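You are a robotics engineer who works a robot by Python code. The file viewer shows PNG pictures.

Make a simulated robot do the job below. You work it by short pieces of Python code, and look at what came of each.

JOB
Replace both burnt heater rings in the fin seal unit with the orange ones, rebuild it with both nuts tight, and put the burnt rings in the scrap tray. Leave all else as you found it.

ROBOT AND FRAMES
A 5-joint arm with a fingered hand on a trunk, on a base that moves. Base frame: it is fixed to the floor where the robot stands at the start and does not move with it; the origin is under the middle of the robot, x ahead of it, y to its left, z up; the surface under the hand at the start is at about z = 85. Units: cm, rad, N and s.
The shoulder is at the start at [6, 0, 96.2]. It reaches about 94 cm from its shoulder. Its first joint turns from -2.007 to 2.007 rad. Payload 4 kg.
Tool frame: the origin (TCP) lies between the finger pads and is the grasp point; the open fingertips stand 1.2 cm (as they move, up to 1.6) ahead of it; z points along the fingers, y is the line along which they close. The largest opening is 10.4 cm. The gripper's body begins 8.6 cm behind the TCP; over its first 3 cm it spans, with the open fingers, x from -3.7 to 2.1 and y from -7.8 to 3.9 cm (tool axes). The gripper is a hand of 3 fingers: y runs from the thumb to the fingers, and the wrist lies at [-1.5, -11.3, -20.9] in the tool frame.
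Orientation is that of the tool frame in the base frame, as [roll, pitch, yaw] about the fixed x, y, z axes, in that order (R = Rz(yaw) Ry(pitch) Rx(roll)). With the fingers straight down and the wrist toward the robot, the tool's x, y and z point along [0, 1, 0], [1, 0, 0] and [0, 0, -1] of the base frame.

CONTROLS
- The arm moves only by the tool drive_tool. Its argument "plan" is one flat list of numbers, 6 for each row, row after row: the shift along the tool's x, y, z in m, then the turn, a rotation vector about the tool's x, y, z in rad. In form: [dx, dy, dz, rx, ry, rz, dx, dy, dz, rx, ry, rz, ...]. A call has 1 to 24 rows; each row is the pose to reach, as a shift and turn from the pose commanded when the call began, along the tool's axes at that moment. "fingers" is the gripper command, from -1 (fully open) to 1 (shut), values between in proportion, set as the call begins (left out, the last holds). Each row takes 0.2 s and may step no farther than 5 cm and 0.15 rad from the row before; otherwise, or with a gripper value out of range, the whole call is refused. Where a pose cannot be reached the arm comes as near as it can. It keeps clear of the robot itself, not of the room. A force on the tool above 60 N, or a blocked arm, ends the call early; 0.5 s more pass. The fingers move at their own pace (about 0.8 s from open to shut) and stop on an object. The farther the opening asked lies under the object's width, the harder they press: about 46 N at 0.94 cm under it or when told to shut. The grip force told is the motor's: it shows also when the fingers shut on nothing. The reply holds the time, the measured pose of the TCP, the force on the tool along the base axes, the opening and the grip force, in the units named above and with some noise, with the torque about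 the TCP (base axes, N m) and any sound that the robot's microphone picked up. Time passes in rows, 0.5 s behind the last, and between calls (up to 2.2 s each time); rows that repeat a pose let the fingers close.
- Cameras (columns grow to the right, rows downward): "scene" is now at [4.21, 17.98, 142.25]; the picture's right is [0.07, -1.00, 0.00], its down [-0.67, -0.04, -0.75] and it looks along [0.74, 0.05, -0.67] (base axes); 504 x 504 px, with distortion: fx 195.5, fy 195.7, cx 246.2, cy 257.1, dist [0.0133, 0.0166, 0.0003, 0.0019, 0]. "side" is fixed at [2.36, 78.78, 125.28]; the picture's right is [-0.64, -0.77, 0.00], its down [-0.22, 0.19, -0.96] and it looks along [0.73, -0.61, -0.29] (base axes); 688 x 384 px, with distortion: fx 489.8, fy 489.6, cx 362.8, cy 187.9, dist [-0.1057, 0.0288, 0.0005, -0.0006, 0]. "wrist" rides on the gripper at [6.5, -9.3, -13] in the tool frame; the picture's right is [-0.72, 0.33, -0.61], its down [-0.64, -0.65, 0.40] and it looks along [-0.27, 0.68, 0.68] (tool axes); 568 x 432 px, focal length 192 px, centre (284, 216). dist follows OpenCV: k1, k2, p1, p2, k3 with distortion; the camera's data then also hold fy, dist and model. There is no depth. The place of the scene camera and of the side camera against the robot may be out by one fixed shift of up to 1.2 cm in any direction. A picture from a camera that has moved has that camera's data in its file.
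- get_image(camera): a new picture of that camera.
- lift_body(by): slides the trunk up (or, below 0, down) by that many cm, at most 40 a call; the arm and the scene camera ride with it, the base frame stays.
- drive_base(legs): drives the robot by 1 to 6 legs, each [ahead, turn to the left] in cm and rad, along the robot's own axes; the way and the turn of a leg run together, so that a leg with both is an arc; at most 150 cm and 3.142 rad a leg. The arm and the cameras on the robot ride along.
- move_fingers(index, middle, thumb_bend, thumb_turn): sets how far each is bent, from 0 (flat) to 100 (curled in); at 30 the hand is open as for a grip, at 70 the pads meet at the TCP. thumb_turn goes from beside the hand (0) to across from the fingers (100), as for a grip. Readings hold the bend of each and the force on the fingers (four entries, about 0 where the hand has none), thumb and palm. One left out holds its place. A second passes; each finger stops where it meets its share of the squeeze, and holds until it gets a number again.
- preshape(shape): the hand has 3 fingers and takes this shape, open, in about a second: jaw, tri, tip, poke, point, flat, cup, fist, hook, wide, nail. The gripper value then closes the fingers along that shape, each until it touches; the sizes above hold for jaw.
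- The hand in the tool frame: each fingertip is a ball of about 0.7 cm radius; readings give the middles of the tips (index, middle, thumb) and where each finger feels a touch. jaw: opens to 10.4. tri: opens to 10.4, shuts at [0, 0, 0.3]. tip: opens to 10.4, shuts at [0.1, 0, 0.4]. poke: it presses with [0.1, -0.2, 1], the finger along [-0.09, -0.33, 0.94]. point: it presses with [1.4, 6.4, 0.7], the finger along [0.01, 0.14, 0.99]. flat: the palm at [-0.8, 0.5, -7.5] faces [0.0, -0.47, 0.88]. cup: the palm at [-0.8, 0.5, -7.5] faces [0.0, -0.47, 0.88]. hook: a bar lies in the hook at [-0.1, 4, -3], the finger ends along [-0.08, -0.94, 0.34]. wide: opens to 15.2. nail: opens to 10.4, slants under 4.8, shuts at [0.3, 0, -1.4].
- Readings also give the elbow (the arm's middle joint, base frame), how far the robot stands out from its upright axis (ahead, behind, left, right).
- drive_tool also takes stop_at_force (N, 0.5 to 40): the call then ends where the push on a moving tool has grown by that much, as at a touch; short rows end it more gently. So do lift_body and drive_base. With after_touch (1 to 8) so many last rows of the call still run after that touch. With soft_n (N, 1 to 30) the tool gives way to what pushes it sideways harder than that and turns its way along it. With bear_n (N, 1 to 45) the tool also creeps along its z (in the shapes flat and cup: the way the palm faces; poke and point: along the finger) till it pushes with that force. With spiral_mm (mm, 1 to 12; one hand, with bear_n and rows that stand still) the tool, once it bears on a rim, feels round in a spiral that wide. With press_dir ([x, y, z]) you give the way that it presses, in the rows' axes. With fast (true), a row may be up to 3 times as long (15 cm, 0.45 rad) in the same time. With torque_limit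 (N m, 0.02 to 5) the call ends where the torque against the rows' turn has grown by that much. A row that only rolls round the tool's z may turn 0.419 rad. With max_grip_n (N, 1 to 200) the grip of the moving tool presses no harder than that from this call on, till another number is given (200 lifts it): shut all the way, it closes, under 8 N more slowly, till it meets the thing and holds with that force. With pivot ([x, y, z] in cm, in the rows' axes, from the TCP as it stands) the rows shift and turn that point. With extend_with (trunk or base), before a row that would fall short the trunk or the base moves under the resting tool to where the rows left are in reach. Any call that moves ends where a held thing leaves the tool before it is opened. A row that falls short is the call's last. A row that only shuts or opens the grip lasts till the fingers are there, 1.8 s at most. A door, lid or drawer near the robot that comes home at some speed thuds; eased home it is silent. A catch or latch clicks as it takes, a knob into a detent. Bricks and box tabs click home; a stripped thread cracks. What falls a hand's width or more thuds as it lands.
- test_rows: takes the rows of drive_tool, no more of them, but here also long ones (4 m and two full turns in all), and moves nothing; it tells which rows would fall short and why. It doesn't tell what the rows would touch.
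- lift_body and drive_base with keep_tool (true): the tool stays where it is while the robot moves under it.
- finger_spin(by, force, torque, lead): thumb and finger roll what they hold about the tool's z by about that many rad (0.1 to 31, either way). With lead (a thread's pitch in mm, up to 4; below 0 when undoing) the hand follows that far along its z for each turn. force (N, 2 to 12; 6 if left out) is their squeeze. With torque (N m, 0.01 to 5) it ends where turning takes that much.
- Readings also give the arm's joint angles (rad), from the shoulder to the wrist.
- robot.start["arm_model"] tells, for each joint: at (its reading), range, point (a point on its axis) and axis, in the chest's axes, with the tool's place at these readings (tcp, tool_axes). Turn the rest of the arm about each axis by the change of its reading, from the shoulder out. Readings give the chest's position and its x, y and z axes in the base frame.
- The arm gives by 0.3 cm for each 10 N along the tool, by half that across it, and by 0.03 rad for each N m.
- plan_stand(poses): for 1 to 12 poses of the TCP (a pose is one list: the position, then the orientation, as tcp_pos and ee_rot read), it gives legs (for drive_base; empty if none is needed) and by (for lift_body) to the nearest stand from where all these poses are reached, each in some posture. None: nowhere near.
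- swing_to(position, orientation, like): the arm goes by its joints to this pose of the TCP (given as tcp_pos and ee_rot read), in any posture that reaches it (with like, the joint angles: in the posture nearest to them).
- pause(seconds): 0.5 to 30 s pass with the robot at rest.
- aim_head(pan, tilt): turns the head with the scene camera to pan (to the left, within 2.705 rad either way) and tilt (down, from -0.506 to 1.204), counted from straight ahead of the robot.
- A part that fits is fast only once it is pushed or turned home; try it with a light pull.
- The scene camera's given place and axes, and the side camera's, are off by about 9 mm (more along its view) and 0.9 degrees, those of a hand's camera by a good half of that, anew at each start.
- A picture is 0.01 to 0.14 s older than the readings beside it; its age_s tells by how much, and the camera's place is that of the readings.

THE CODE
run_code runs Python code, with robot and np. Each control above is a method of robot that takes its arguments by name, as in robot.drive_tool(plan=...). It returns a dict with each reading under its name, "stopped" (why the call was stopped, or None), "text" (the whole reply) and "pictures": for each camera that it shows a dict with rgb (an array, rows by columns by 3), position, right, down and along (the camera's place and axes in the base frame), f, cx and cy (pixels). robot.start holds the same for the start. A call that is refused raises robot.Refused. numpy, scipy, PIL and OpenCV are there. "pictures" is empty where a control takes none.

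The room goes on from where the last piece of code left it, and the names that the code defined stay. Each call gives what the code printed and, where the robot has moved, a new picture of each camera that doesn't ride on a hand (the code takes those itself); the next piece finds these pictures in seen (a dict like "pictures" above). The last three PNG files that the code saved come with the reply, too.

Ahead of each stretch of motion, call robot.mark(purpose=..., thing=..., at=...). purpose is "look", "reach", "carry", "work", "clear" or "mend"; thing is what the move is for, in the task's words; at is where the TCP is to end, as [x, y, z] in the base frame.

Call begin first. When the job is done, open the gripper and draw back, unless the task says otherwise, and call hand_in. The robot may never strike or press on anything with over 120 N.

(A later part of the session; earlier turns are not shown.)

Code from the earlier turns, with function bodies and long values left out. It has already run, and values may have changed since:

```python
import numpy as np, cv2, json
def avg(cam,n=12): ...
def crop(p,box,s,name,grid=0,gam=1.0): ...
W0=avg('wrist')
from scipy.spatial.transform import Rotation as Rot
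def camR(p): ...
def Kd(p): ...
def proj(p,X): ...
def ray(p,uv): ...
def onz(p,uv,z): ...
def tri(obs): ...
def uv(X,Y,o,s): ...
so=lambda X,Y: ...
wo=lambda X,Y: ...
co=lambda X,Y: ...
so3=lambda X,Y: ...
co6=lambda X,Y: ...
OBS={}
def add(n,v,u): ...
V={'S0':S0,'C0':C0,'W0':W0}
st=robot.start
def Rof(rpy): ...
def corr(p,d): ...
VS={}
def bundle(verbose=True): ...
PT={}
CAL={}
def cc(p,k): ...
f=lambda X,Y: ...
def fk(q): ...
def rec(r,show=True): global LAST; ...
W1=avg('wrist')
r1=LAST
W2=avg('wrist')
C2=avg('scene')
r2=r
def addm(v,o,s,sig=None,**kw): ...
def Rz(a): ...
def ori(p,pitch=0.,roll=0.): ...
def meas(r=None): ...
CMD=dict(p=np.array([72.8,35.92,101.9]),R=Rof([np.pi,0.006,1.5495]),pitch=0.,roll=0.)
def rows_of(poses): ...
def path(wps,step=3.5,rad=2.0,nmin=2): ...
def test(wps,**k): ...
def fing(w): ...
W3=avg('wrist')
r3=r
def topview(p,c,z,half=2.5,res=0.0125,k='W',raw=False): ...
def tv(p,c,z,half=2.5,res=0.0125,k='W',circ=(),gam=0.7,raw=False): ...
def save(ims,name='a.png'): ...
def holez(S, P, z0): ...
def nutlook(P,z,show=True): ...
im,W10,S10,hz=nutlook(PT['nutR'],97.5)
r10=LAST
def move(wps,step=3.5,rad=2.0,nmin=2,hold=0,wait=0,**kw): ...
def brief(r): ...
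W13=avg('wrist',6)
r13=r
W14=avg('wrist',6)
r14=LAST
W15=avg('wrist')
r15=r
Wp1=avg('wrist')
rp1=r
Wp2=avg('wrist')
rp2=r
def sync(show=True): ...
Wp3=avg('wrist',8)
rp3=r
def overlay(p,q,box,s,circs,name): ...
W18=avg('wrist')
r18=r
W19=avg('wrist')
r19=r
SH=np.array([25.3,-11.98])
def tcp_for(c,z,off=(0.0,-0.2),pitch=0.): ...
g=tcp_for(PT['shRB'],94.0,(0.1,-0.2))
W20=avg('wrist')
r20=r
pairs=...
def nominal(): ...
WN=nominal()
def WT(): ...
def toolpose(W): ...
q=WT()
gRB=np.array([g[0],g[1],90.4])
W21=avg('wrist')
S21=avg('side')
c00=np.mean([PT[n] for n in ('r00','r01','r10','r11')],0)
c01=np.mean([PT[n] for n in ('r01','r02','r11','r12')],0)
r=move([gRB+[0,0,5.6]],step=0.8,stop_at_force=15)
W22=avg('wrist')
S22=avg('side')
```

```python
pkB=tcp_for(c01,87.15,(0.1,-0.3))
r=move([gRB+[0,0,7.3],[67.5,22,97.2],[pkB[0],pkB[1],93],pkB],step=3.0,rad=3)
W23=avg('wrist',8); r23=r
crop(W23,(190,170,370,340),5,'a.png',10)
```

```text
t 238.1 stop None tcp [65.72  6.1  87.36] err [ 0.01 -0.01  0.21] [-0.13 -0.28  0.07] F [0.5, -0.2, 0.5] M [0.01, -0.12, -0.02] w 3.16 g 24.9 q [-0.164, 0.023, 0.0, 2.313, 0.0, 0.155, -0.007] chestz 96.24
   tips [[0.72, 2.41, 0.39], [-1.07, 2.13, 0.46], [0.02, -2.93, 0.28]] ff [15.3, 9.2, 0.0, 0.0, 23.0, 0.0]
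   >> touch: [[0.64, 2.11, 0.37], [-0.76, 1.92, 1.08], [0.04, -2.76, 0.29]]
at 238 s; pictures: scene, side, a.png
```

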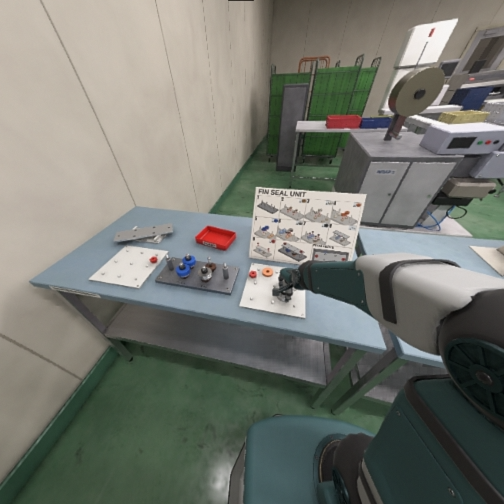

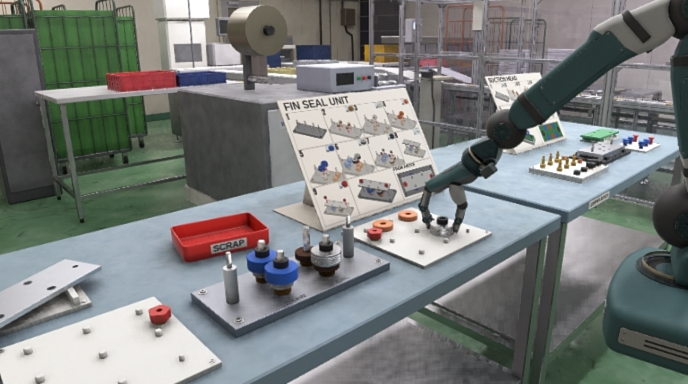

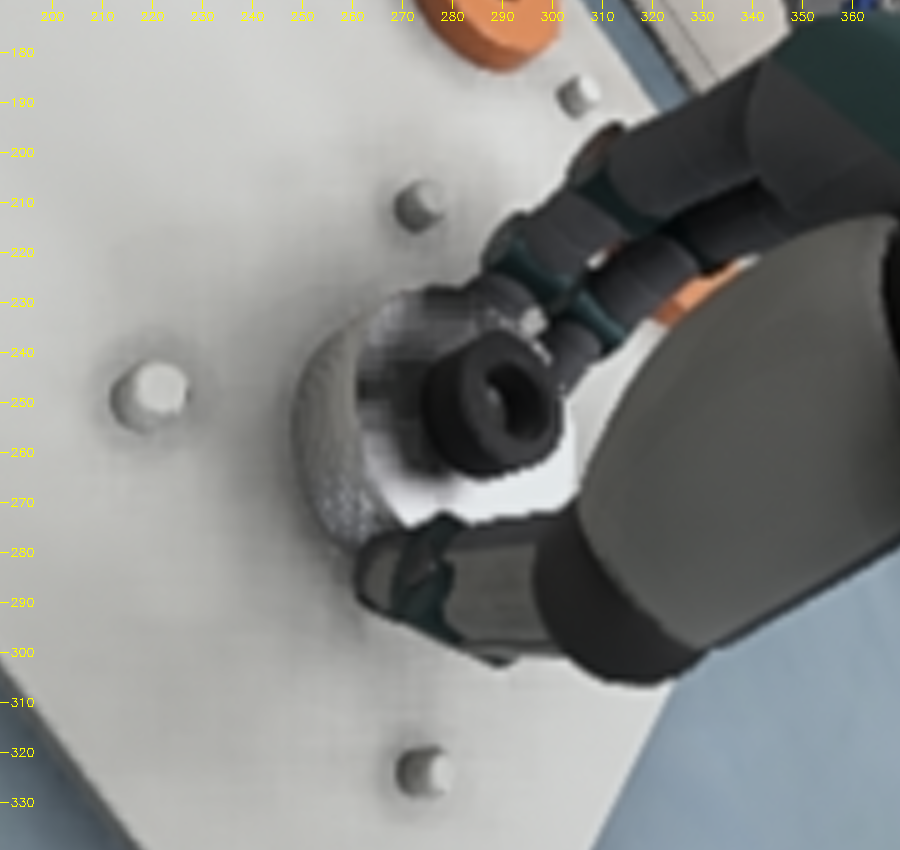

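```python
gRF=tcp_for(PT['shRF'],90.4,(0.05,-0.28))
robot.mark(purpose='reach',thing='front seal roller with its collar',at=gRF.tolist())
r=move([[pkB[0],pkB[1],92.5],[64.5,20,97],[gRF[0],gRF[1],97.3],gRF],step=3.3,rad=3,wait=1,fingers=fing(6.0))
W24=avg('wrist',8); r24=r; S24=avg('side',8)
crop(W24,(190,170,370,340),5,'a.png',10); crop(S24,(290,190,470,280),7,'b.png',10)
```

```text
t 242.5 stop None tcp [64.62 36.3  90.61] err [-0.17 -0.14  0.21] [-0.03  0.1   0.03] F [0.0, 0.6, 0.2] M [-0.02, 0.0, 0.0] w 5.94 g 0.0 q [-0.644, 0.445, 0.0, 1.625, 0.0, 0.428, 0.0] chestz 96.23
   tips [[0.64, 3.71, 0.44], [-1.13, 3.67, 0.49], [0.01, -3.85, 0.31]] ff [0.1, 0.0, 0.1, 0.0, 0.0, 0.0]
at 243 s; pictures: scene, side, a.png, b.png
```

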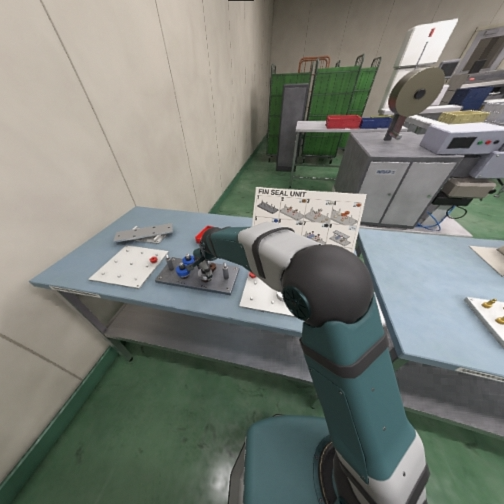

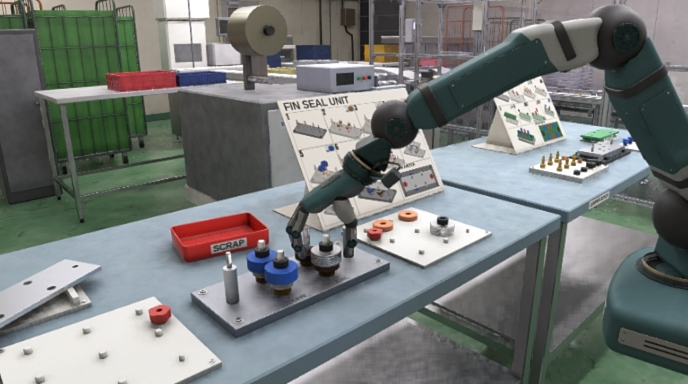

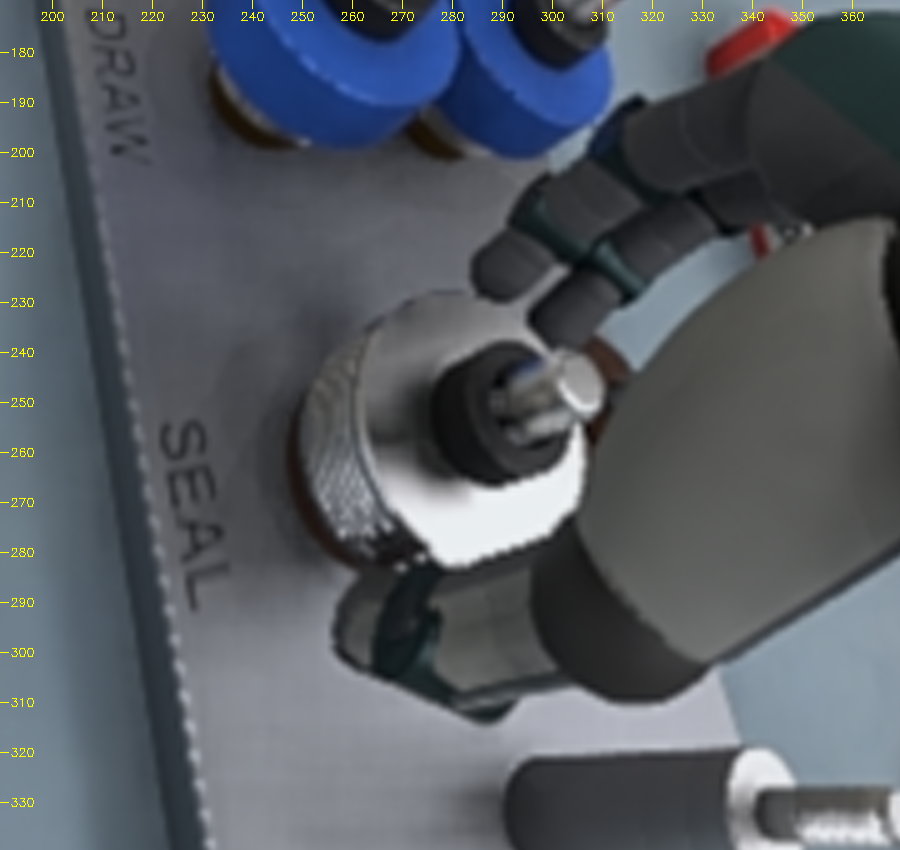

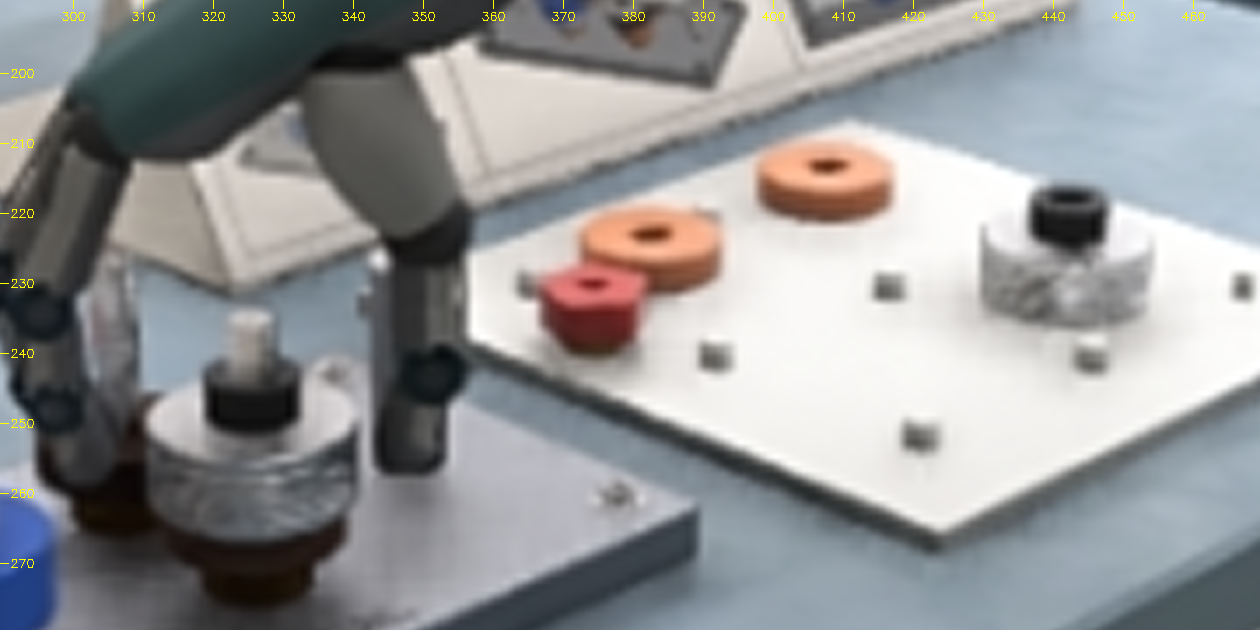

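```python
print(onz(WT(),uv(580,385,(190,170),5),90.5-93.35), toolpose(W24)[0])
r=move([gRF],nmin=1,step=5,fingers=1,max_grip_n=25)
W25=avg('wrist',8)
robot.mark(purpose='carry',thing='front seal roller with its collar',at=[64.9,13.5,87.2])
r=move([gRF+[0,0,5.6]],step=0.8,stop_at_force=15)
W26=avg('wrist'); S26=avg('side'); r26=r; CM26=dict(CMD)
crop(W26,(190,170,370,340),5,'a.png',10); crop(S26,(270,170,380,280),9,'b.png',10)
```

```text
[-0.00400238 -0.19714271 -2.85      ] [64.64823969 36.3939492  90.64939382]
t 244.8 stop None tcp [64.76 36.51 90.56] err [-0.03  0.07  0.16] [ 0.01  0.07 -0.03] F [0.6, -0.7, 0.8] M [0.01, 0.03, -0.05] w 3.86 g 17.3 q [-0.644, 0.447, 0.0, 1.621, 0.0, 0.428, -0.002] chestz 96.24
   tips [[0.73, 2.61, 0.39], [-1.07, 2.4, 0.39], [-0.03, -3.19, 0.28]] ff [11.2, 6.0, 0.0, 0.0, 18.1, 0.0]
   >> mean force: [0.21, -0.06, 0.25]
   >> touch: [[0.78, 2.22, 0.38], [-0.81, 1.95, 0.44], [-0.07, -2.68, 0.26]]
t 247.9 stop None tcp [64.82 36.58 95.88] err [ 0.03  0.14 -0.12] [ 0.11 -0.02  0.03] F [-0.2, 0.2, -3.4] M [-0.02, -0.01, 0.0] w 3.68 g 24.9 q [-0.644, 0.398, 0.0, 1.538, 0.0, 0.562, 0.0] chestz 96.23
   tips [[0.6, 2.61, 0.42], [-1.2, 2.33, 0.39], [0.14, -3.2, 0.31]] ff [15.4, 7.4, 0.0, 0.1, 22.9, 0.0]
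   >> touch: [[0.55, 2.2, 0.38], [-0.89, 1.96, 0.42], [0.11, -2.7, 0.3]]
at 248 s; pictures: scene, side, a.png, b.png
```

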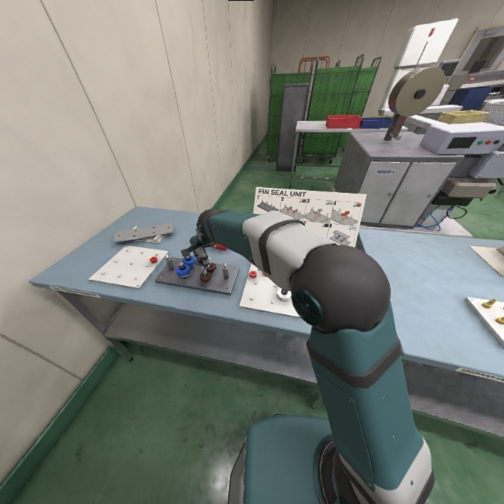

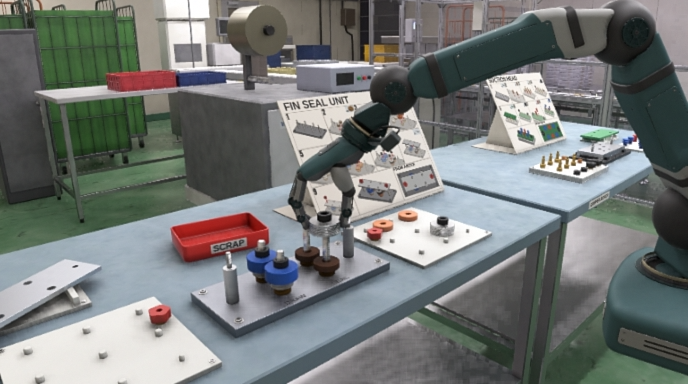

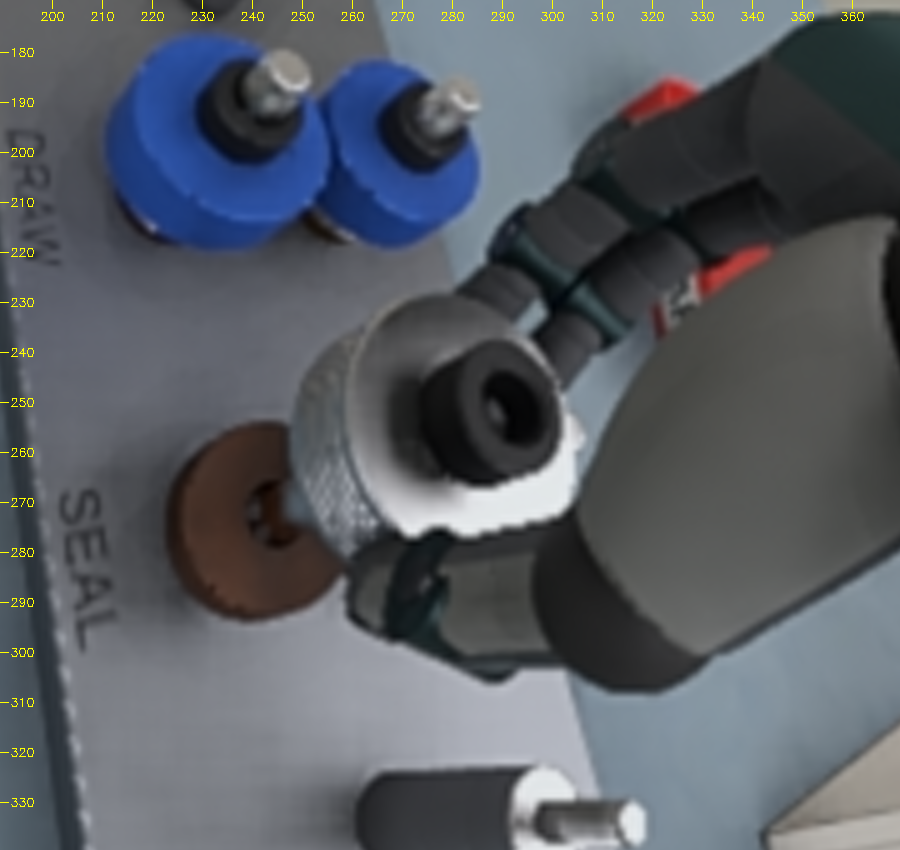

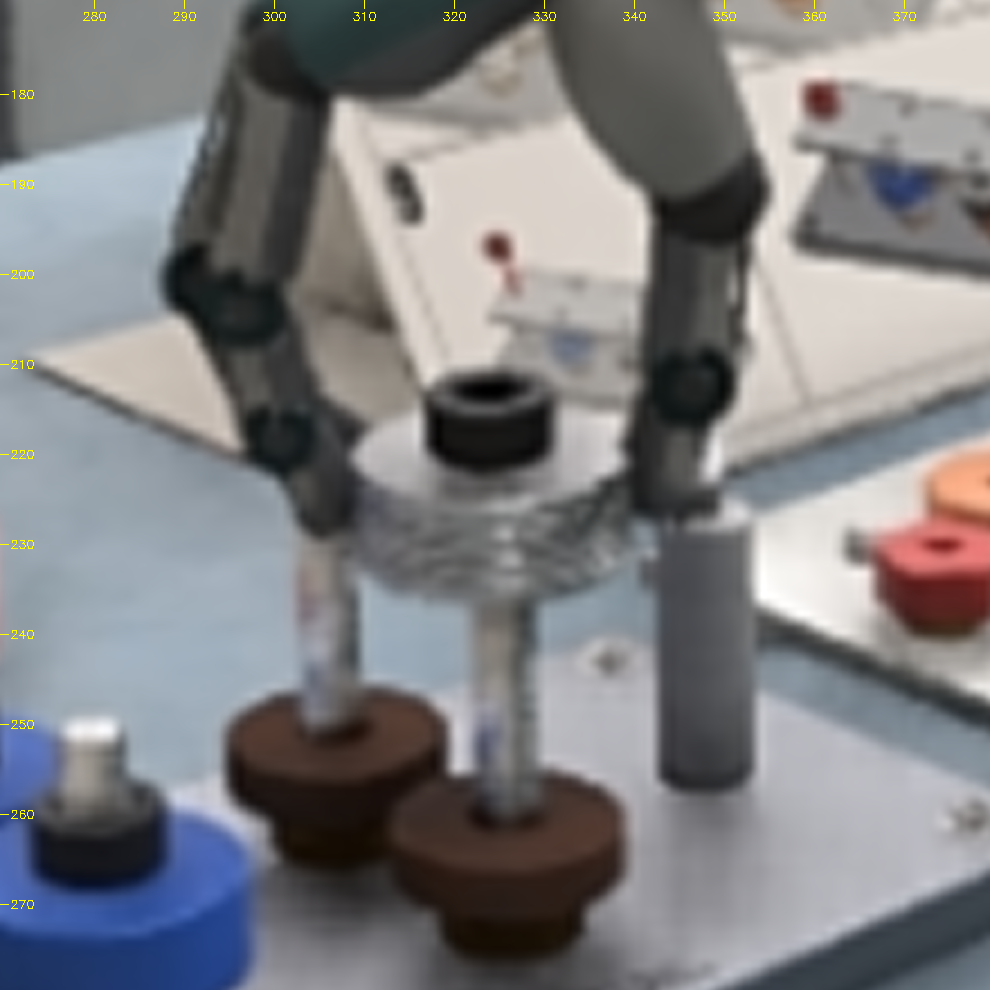

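```python
pkF=tcp_for(c00,87.25,(0.1,-0.3))
r=move([gRF+[0,0,7.3],[64.6,24,97.2],[pkF[0],pkF[1],93.5],pkF],step=3.0,rad=3)
W27=avg('wrist',8); r27=r
crop(W27,(190,150,400,340),5,'a.png',10)
```

```text
t 250.7 stop None tcp [65.4  13.51 87.44] err [ 0.18 -0.1   0.19] [-0.19 -0.35  0.16] F [-0.4, -0.3, 5.2] M [-0.01, 0.0, -0.02] w 3.68 g 24.7 q [-0.316, 0.108, 0.0, 2.204, 0.0, 0.18, -0.009] chestz 96.25
   tips [[0.56, 2.46, 0.43], [-1.2, 2.33, 0.39], [0.07, -3.2, 0.29]] ff [15.8, 7.6, 0.1, 0.0, 23.9, 0.0]
   >> touch: [[0.63, 2.23, 0.33], [-0.93, 1.94, 0.45], [-0.02, -2.8, 0.29]]
at 251 s; pictures: scene, side, a.png
```

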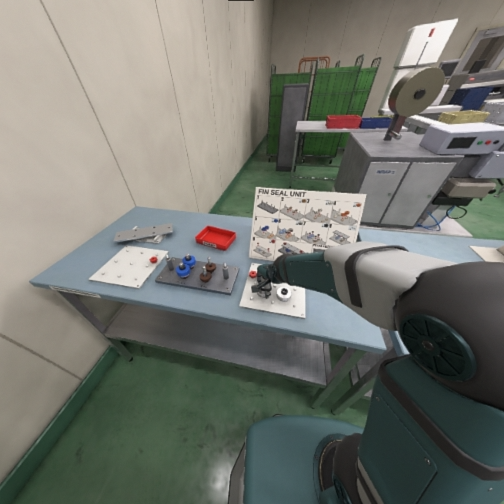

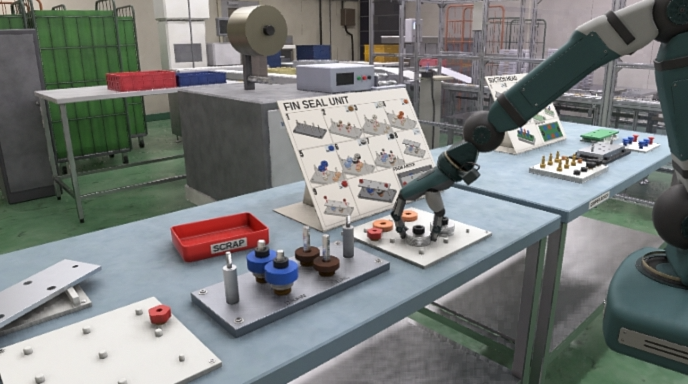

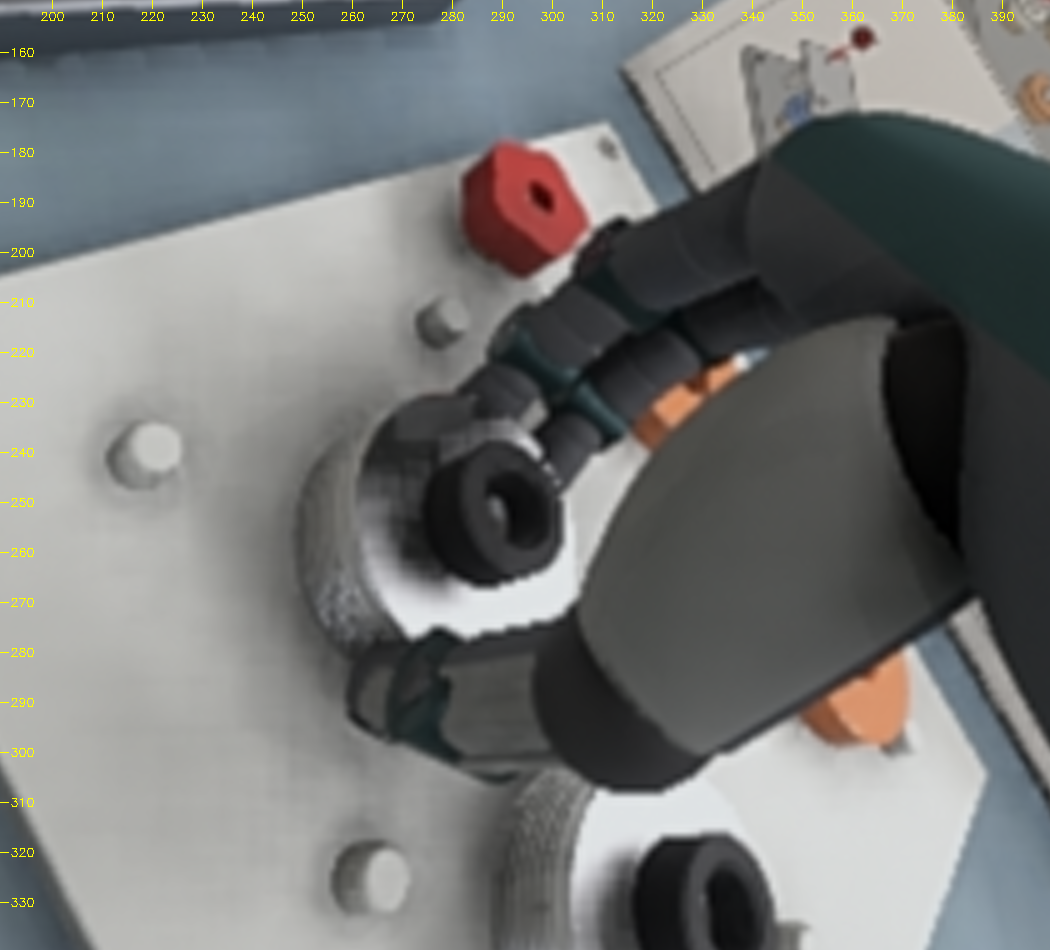

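```python
gB=tcp_for(PT['shRB'],88.52,(0.05,-0.25))
robot.mark(purpose='reach',thing='rear burnt heater ring',at=gB.tolist())
r=move([[pkF[0],pkF[1],93],[66,22,97.5],[gB[0],gB[1],97.3],gB],step=3.3,rad=3,wait=1,fingers=fing(5.7))
W28=avg('wrist',8); r28=r; S28=avg('side',8)
crop(W28,(190,170,370,340),5,'a.png',10); crop(S28,(270,190,380,280),9,'b.png',10)
ims=[]
for p,k in ((W2,'W'),(W15,'W'),(C2,'C')):
    im=tv(p,[91.5,43.5],88.15,half=11,res=0.05,k=k)
    ims.append(im)
save(ims,'c.png')
```

```text
t 255.0 stop None tcp [69.95 36.71 88.6 ] err [-0.12 -0.04  0.08] [-0.27  0.1  -0.1 ] F [-0.8, -0.3, -0.6] M [0.01, -0.01, 0.01] w 5.75 g 0.1 q [-0.586, 0.572, 0.0, 1.48, 0.0, 0.447, 0.0] chestz 96.23
   tips [[0.66, 3.6, 0.4], [-1.06, 3.56, 0.37], [0.02, -3.73, 0.36]] ff [0.1, 0.1, 0.0, 0.0, 0.0, 0.0]
at 255 s; pictures: scene, side, a.png, b.png, c.png
```

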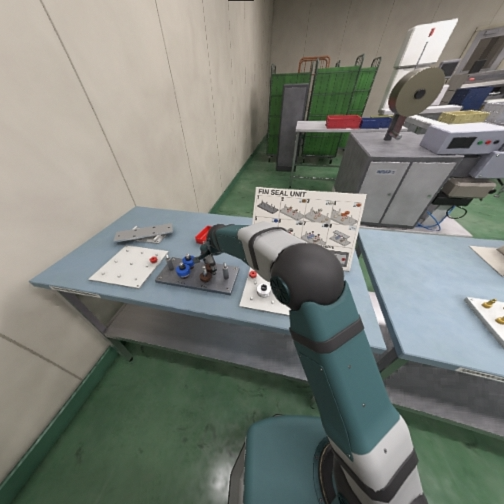

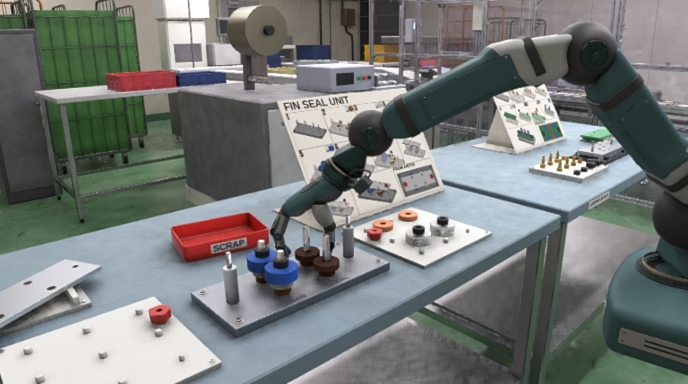

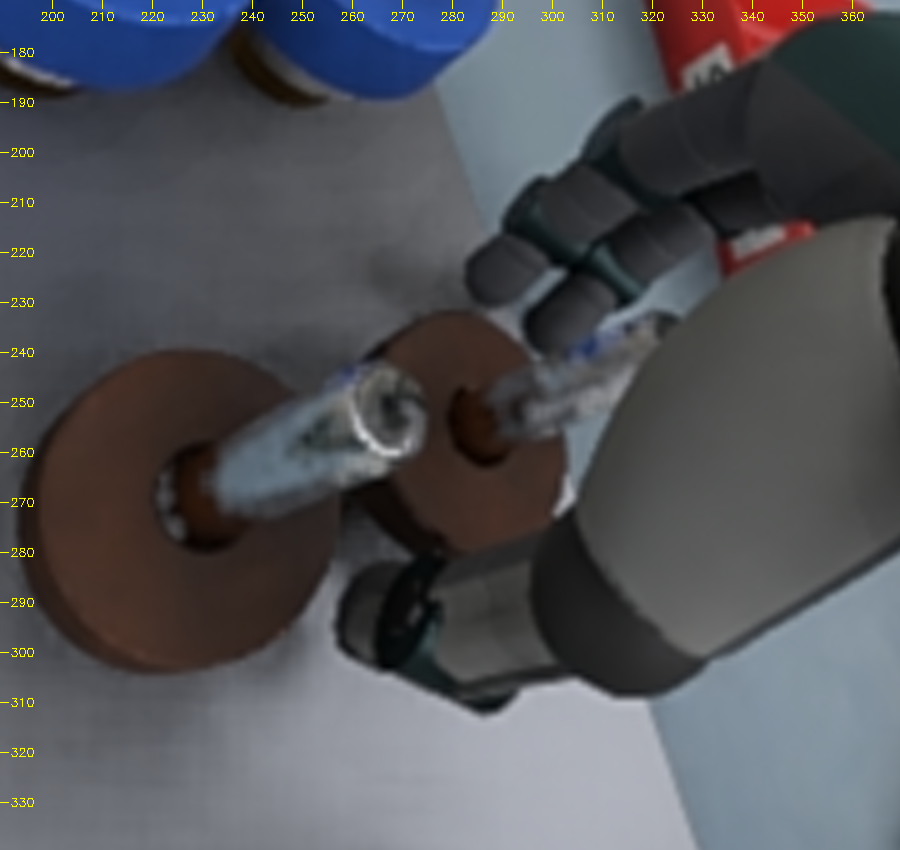

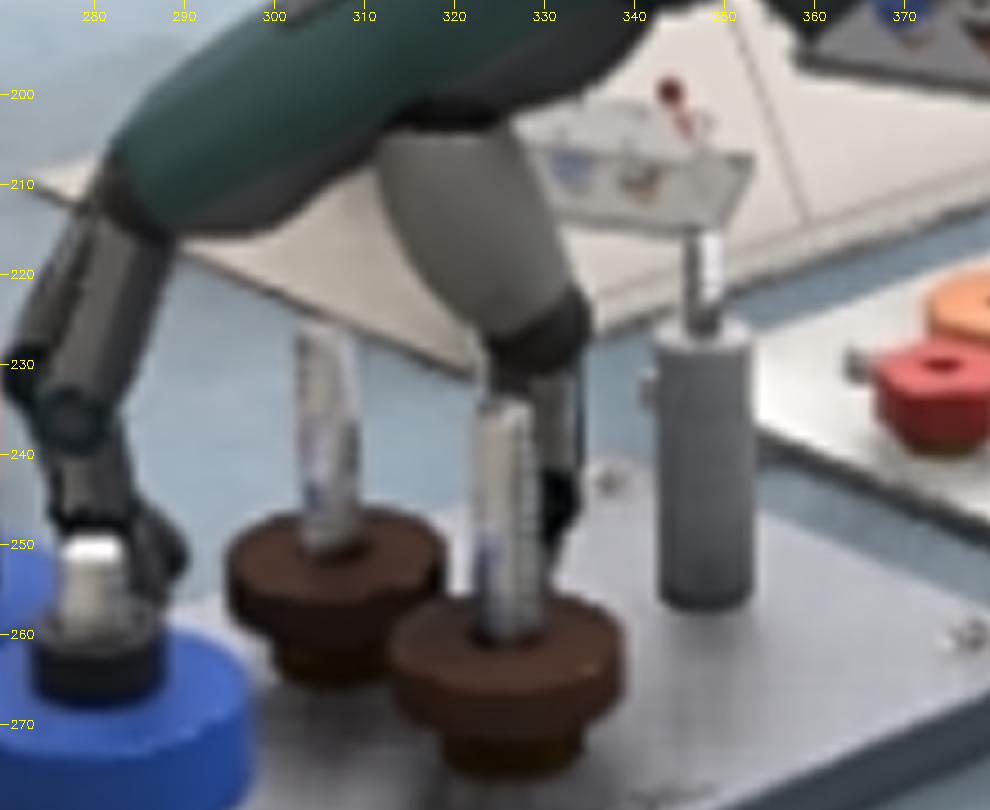

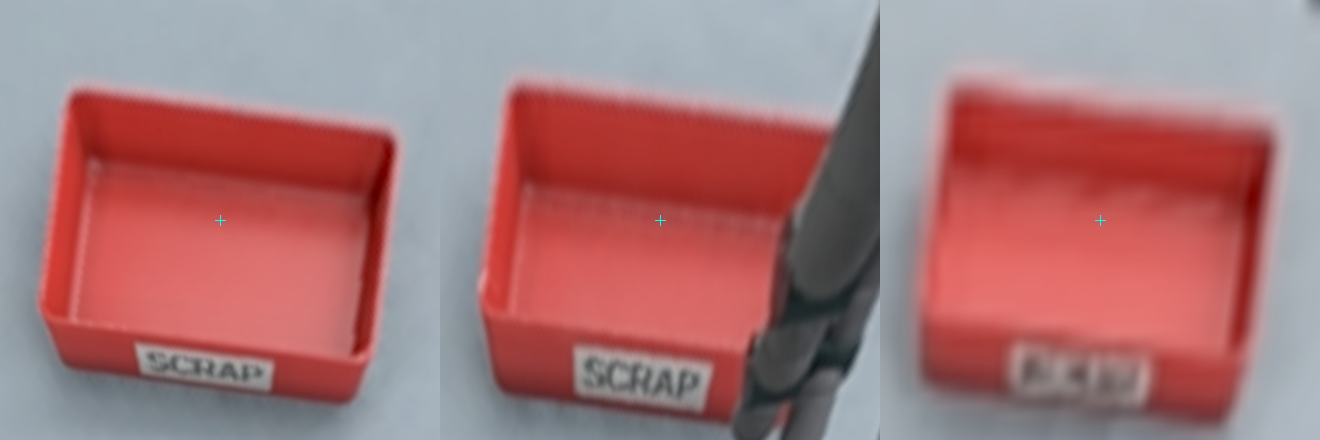

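```python
r=move([gB],nmin=1,step=5,fingers=1,max_grip_n=18)
W29=avg('wrist',8)
TC=np.array([91.3,43.5]); ta=np.array([np.cos(-0.133),np.sin(-0.133)]); tb=np.array([-ta[1],ta[0]])
d1=TC-0.3*ta-3.2*tb; d2=TC-0.4*ta+1.7*tb; print(d1,d2,np.linalg.norm(d1-SH),np.linalg.norm(d2-SH))
robot.mark(purpose='carry',thing='rear burnt heater ring',at=[float(d1[0]),float(d1[1]),87.3])
r=move([gB+[0,0,6.7]],step=1.0,stop_at_force=12)
W30=avg('wrist'); S30=avg('side'); r30=r; CM30=dict(CMD)
crop(W30,(190,170,370,340),5,'a.png',10); crop(S30,(270,170,380,280),9,'b.png',10)
for ph in (0.22,0.26):
    test([[d1[0]-2,d1[1]-1,94.5,ph],[*d1,91,ph],[*d1,87.2,ph]])
for ph in (0.35,0.40,0.45):
    test([[d2[0]-2,d2[1]-1,94.5,ph],[*d2,91,ph],[*d2,87.5,ph]])
```

```text
t 256.9 stop None tcp [69.96 36.69 88.61] err [-0.11 -0.06  0.09] [-0.27  0.1  -0.1 ] F [-0.8, -0.1, -2.1] M [0.02, 0.0, 0.01] w 3.43 g 17.7 q [-0.586, 0.572, 0.0, 1.478, 0.0, 0.447, 0.0] chestz 96.23
   tips [[0.75, 2.39, 0.41], [-1.05, 2.13, 0.39], [-0.01, -2.87, 0.34]] ff [10.2, 4.9, 0.1, 0.1, 15.5, 0.1]
   >> mean force: [0.07, -0.16, 0.22]
   >> touch: [[0.6, 1.89, 0.37], [-0.95, 1.67, 0.45], [-0.02, -2.34, 0.28]]
[90.57830307 40.36804318] [91.1289666 45.2380298] 83.67541142006495 87.22015694239838
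t 260.2 stop None tcp [70.03 36.64 95.32] err [-0.04 -0.11  0.1 ] [-0.27  0.1  -0.1 ] F [0.0, -0.2, -0.8] M [0.02, 0.03, 0.02] w 3.29 g 18.3 q [-0.585, 0.51, 0.0, 1.384, 0.0, 0.604, -0.002] chestz 96.23
   tips [[0.75, 2.39, 0.41], [-1.05, 2.13, 0.39], [0.12, -2.85, 0.33]] ff [11.9, 5.2, 0.1, 0.0, 17.1, 0.1]
   >> touch: [[0.63, 1.91, 0.47], [-0.9, 1.59, 0.43], [0.1, -2.29, 0.33]]
every row is in reach
fingertips at the last pose, as now bent (base frame): [[92.0, 42.4, 87.3], [92.9, 40.8, 87.3], [88.4, 38.8, 86.3]]
every row is in reach
fingertips at the last pose, as now bent (base frame): [[92.0, 42.4, 87.4], [92.9, 40.8, 87.3], [88.4, 38.9, 86.2]]
every row is in reach
fingertips at the last pose, as now bent (base frame): [[92.4, 47.3, 87.9], [93.5, 45.8, 87.8], [89.1, 43.7, 86.3]]
every row is in reach
fingertips at the last pose, as now bent (base frame): [[92.4, 47.3, 88.0], [93.4, 45.8, 87.9], [89.2, 43.8, 86.1]]
every row is in reach
fingertips at the last pose, as now bent (base frame): [[92.4, 47.2, 88.1], [93.4, 45.8, 88.0], [89.2, 43.8, 86.0]]
at 260 s; pictures: scene, side, a.png, b.png
```

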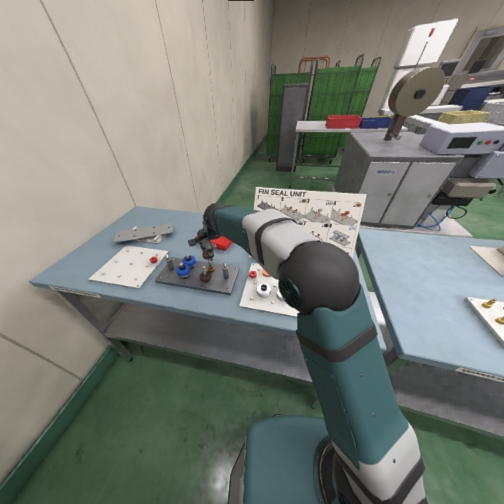

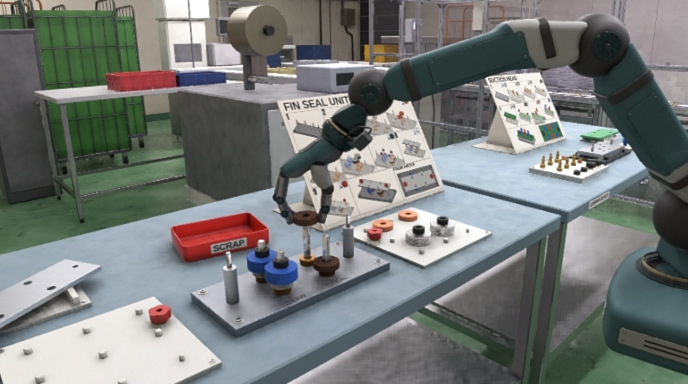

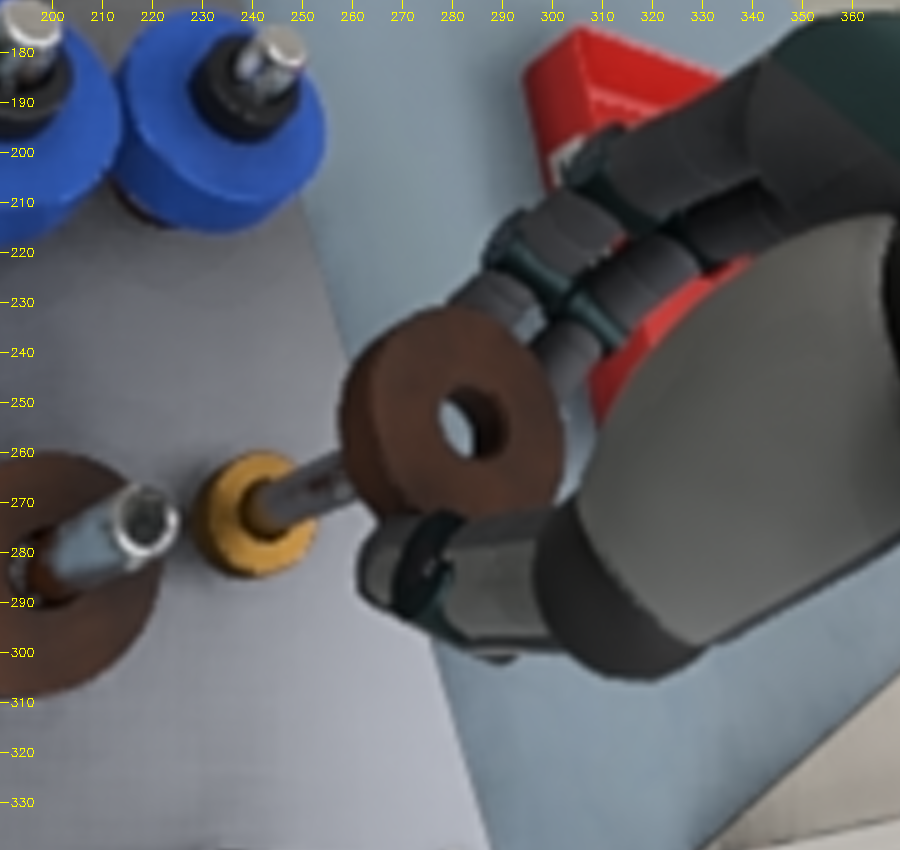

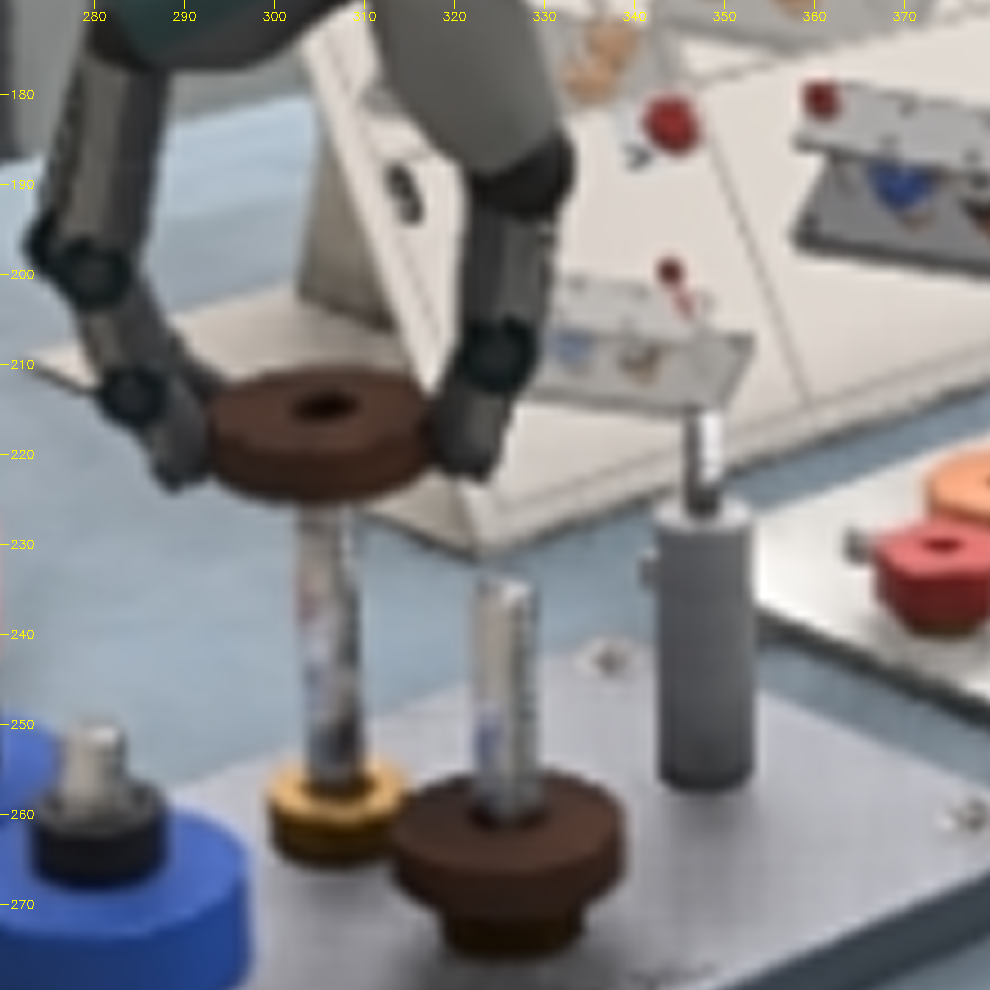

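```python
r=move([[73,37.3,96.3,0.03],[d1[0]-1,d1[1]-0.3,94,0.22],[*d1,90.5,0.22],[*d1,87.2,0.22]],step=3.0,rad=3)
W31=avg('wrist',6); S31=avg('side',6)
crop(W31,(150,130,400,380),4,'a.png',10); crop(S31,(160,120,400,280),5,'b.png',10)
```

```text
t 262.9 stop None tcp [90.7  40.35 87.27] err [ 0.12 -0.02  0.07] [-0.02 -0.06 -0.04] F [0.1, 0.3, 0.7] M [0.01, 0.0, -0.01] w 3.25 g 17.6 q [-0.438, 1.134, 0.0, 0.597, 0.0, 0.543, 0.0] chestz 96.24
   tips [[0.75, 2.39, 0.41], [-1.05, 2.13, 0.39], [-0.05, -2.75, 0.33]] ff [11.7, 5.4, 0.0, 0.1, 17.7, 0.0]
   >> touch: [[0.68, 1.97, 0.32], [-0.85, 1.74, 0.37], [0.1, -2.24, 0.27]]
at 263 s; pictures: scene, side, a.png, b.png
```

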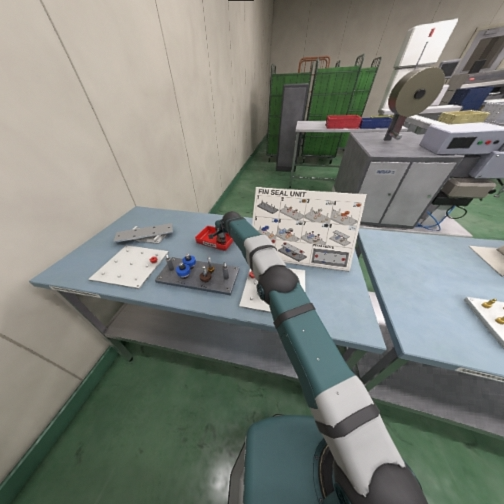

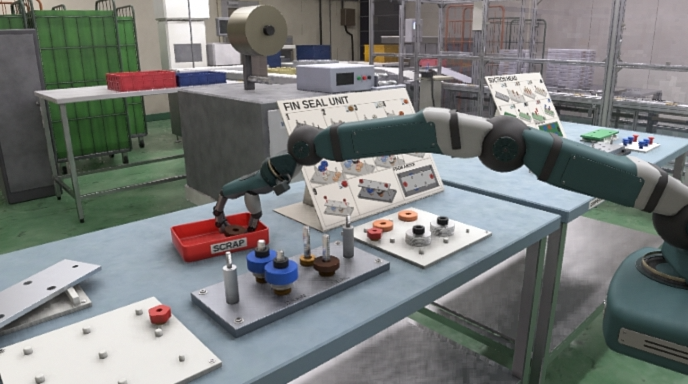

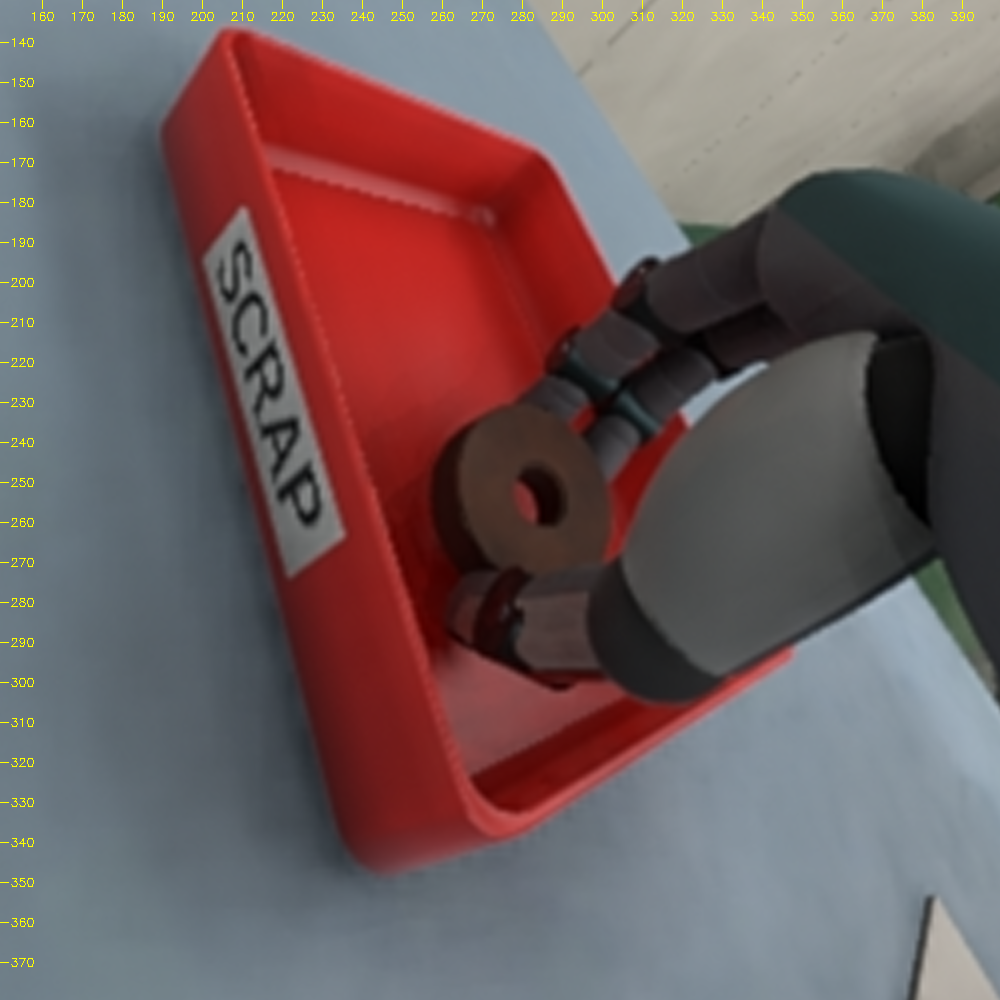

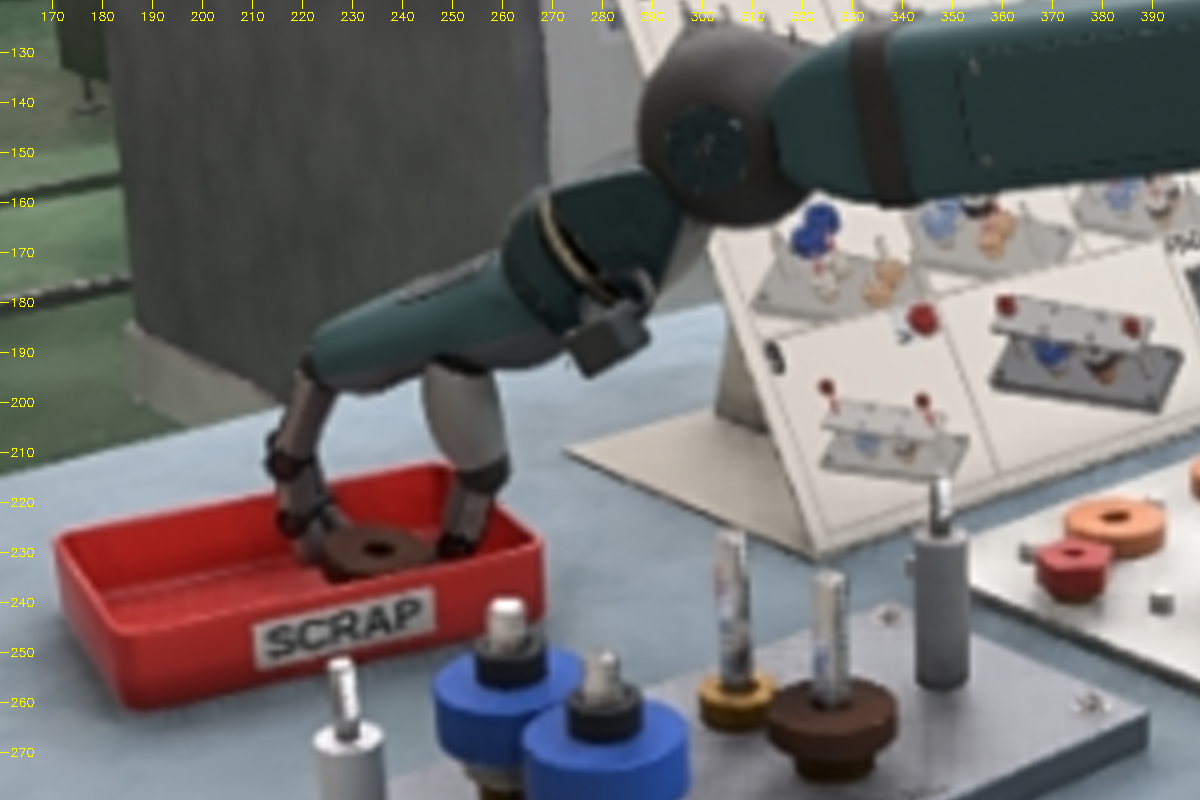

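```python
gF=tcp_for(PT['shRF'],88.52,(0.05,-0.25))
robot.mark(purpose='reach',thing='front burnt heater ring',at=gF.tolist())
r=move([[*d1,91,0.22],[d1[0]-3,d1[1]-1,96,0.2],[gF[0],gF[1],97.6,0],gF],step=3.5,rad=3,wait=1,fingers=fing(5.4))
W32=avg('wrist',8); r32=r; S32=avg('side',8)
crop(W32,(190,150,400,340),5,'a.png',10); crop(S32,(160,190,380,290),6,'b.png',10)
```

```text
t 267.0 stop None tcp [64.85 36.28 88.48] err [ 0.08 -0.14 -0.04] [-0.01 -0.07 -0.03] F [0.3, -0.4, 0.5] M [0.03, 0.01, -0.01] w 5.46 g 0.0 q [-0.642, 0.469, 0.0, 1.649, 0.0, 0.375, 0.0] chestz 96.23
   tips [[0.52, 3.4, 0.46], [-1.12, 3.52, 0.43], [0.01, -3.51, 0.27]] ff [0.1, 0.0, 0.1, 0.0, 0.1, 0.0]
at 267 s; pictures: scene, side, a.png, b.png
```

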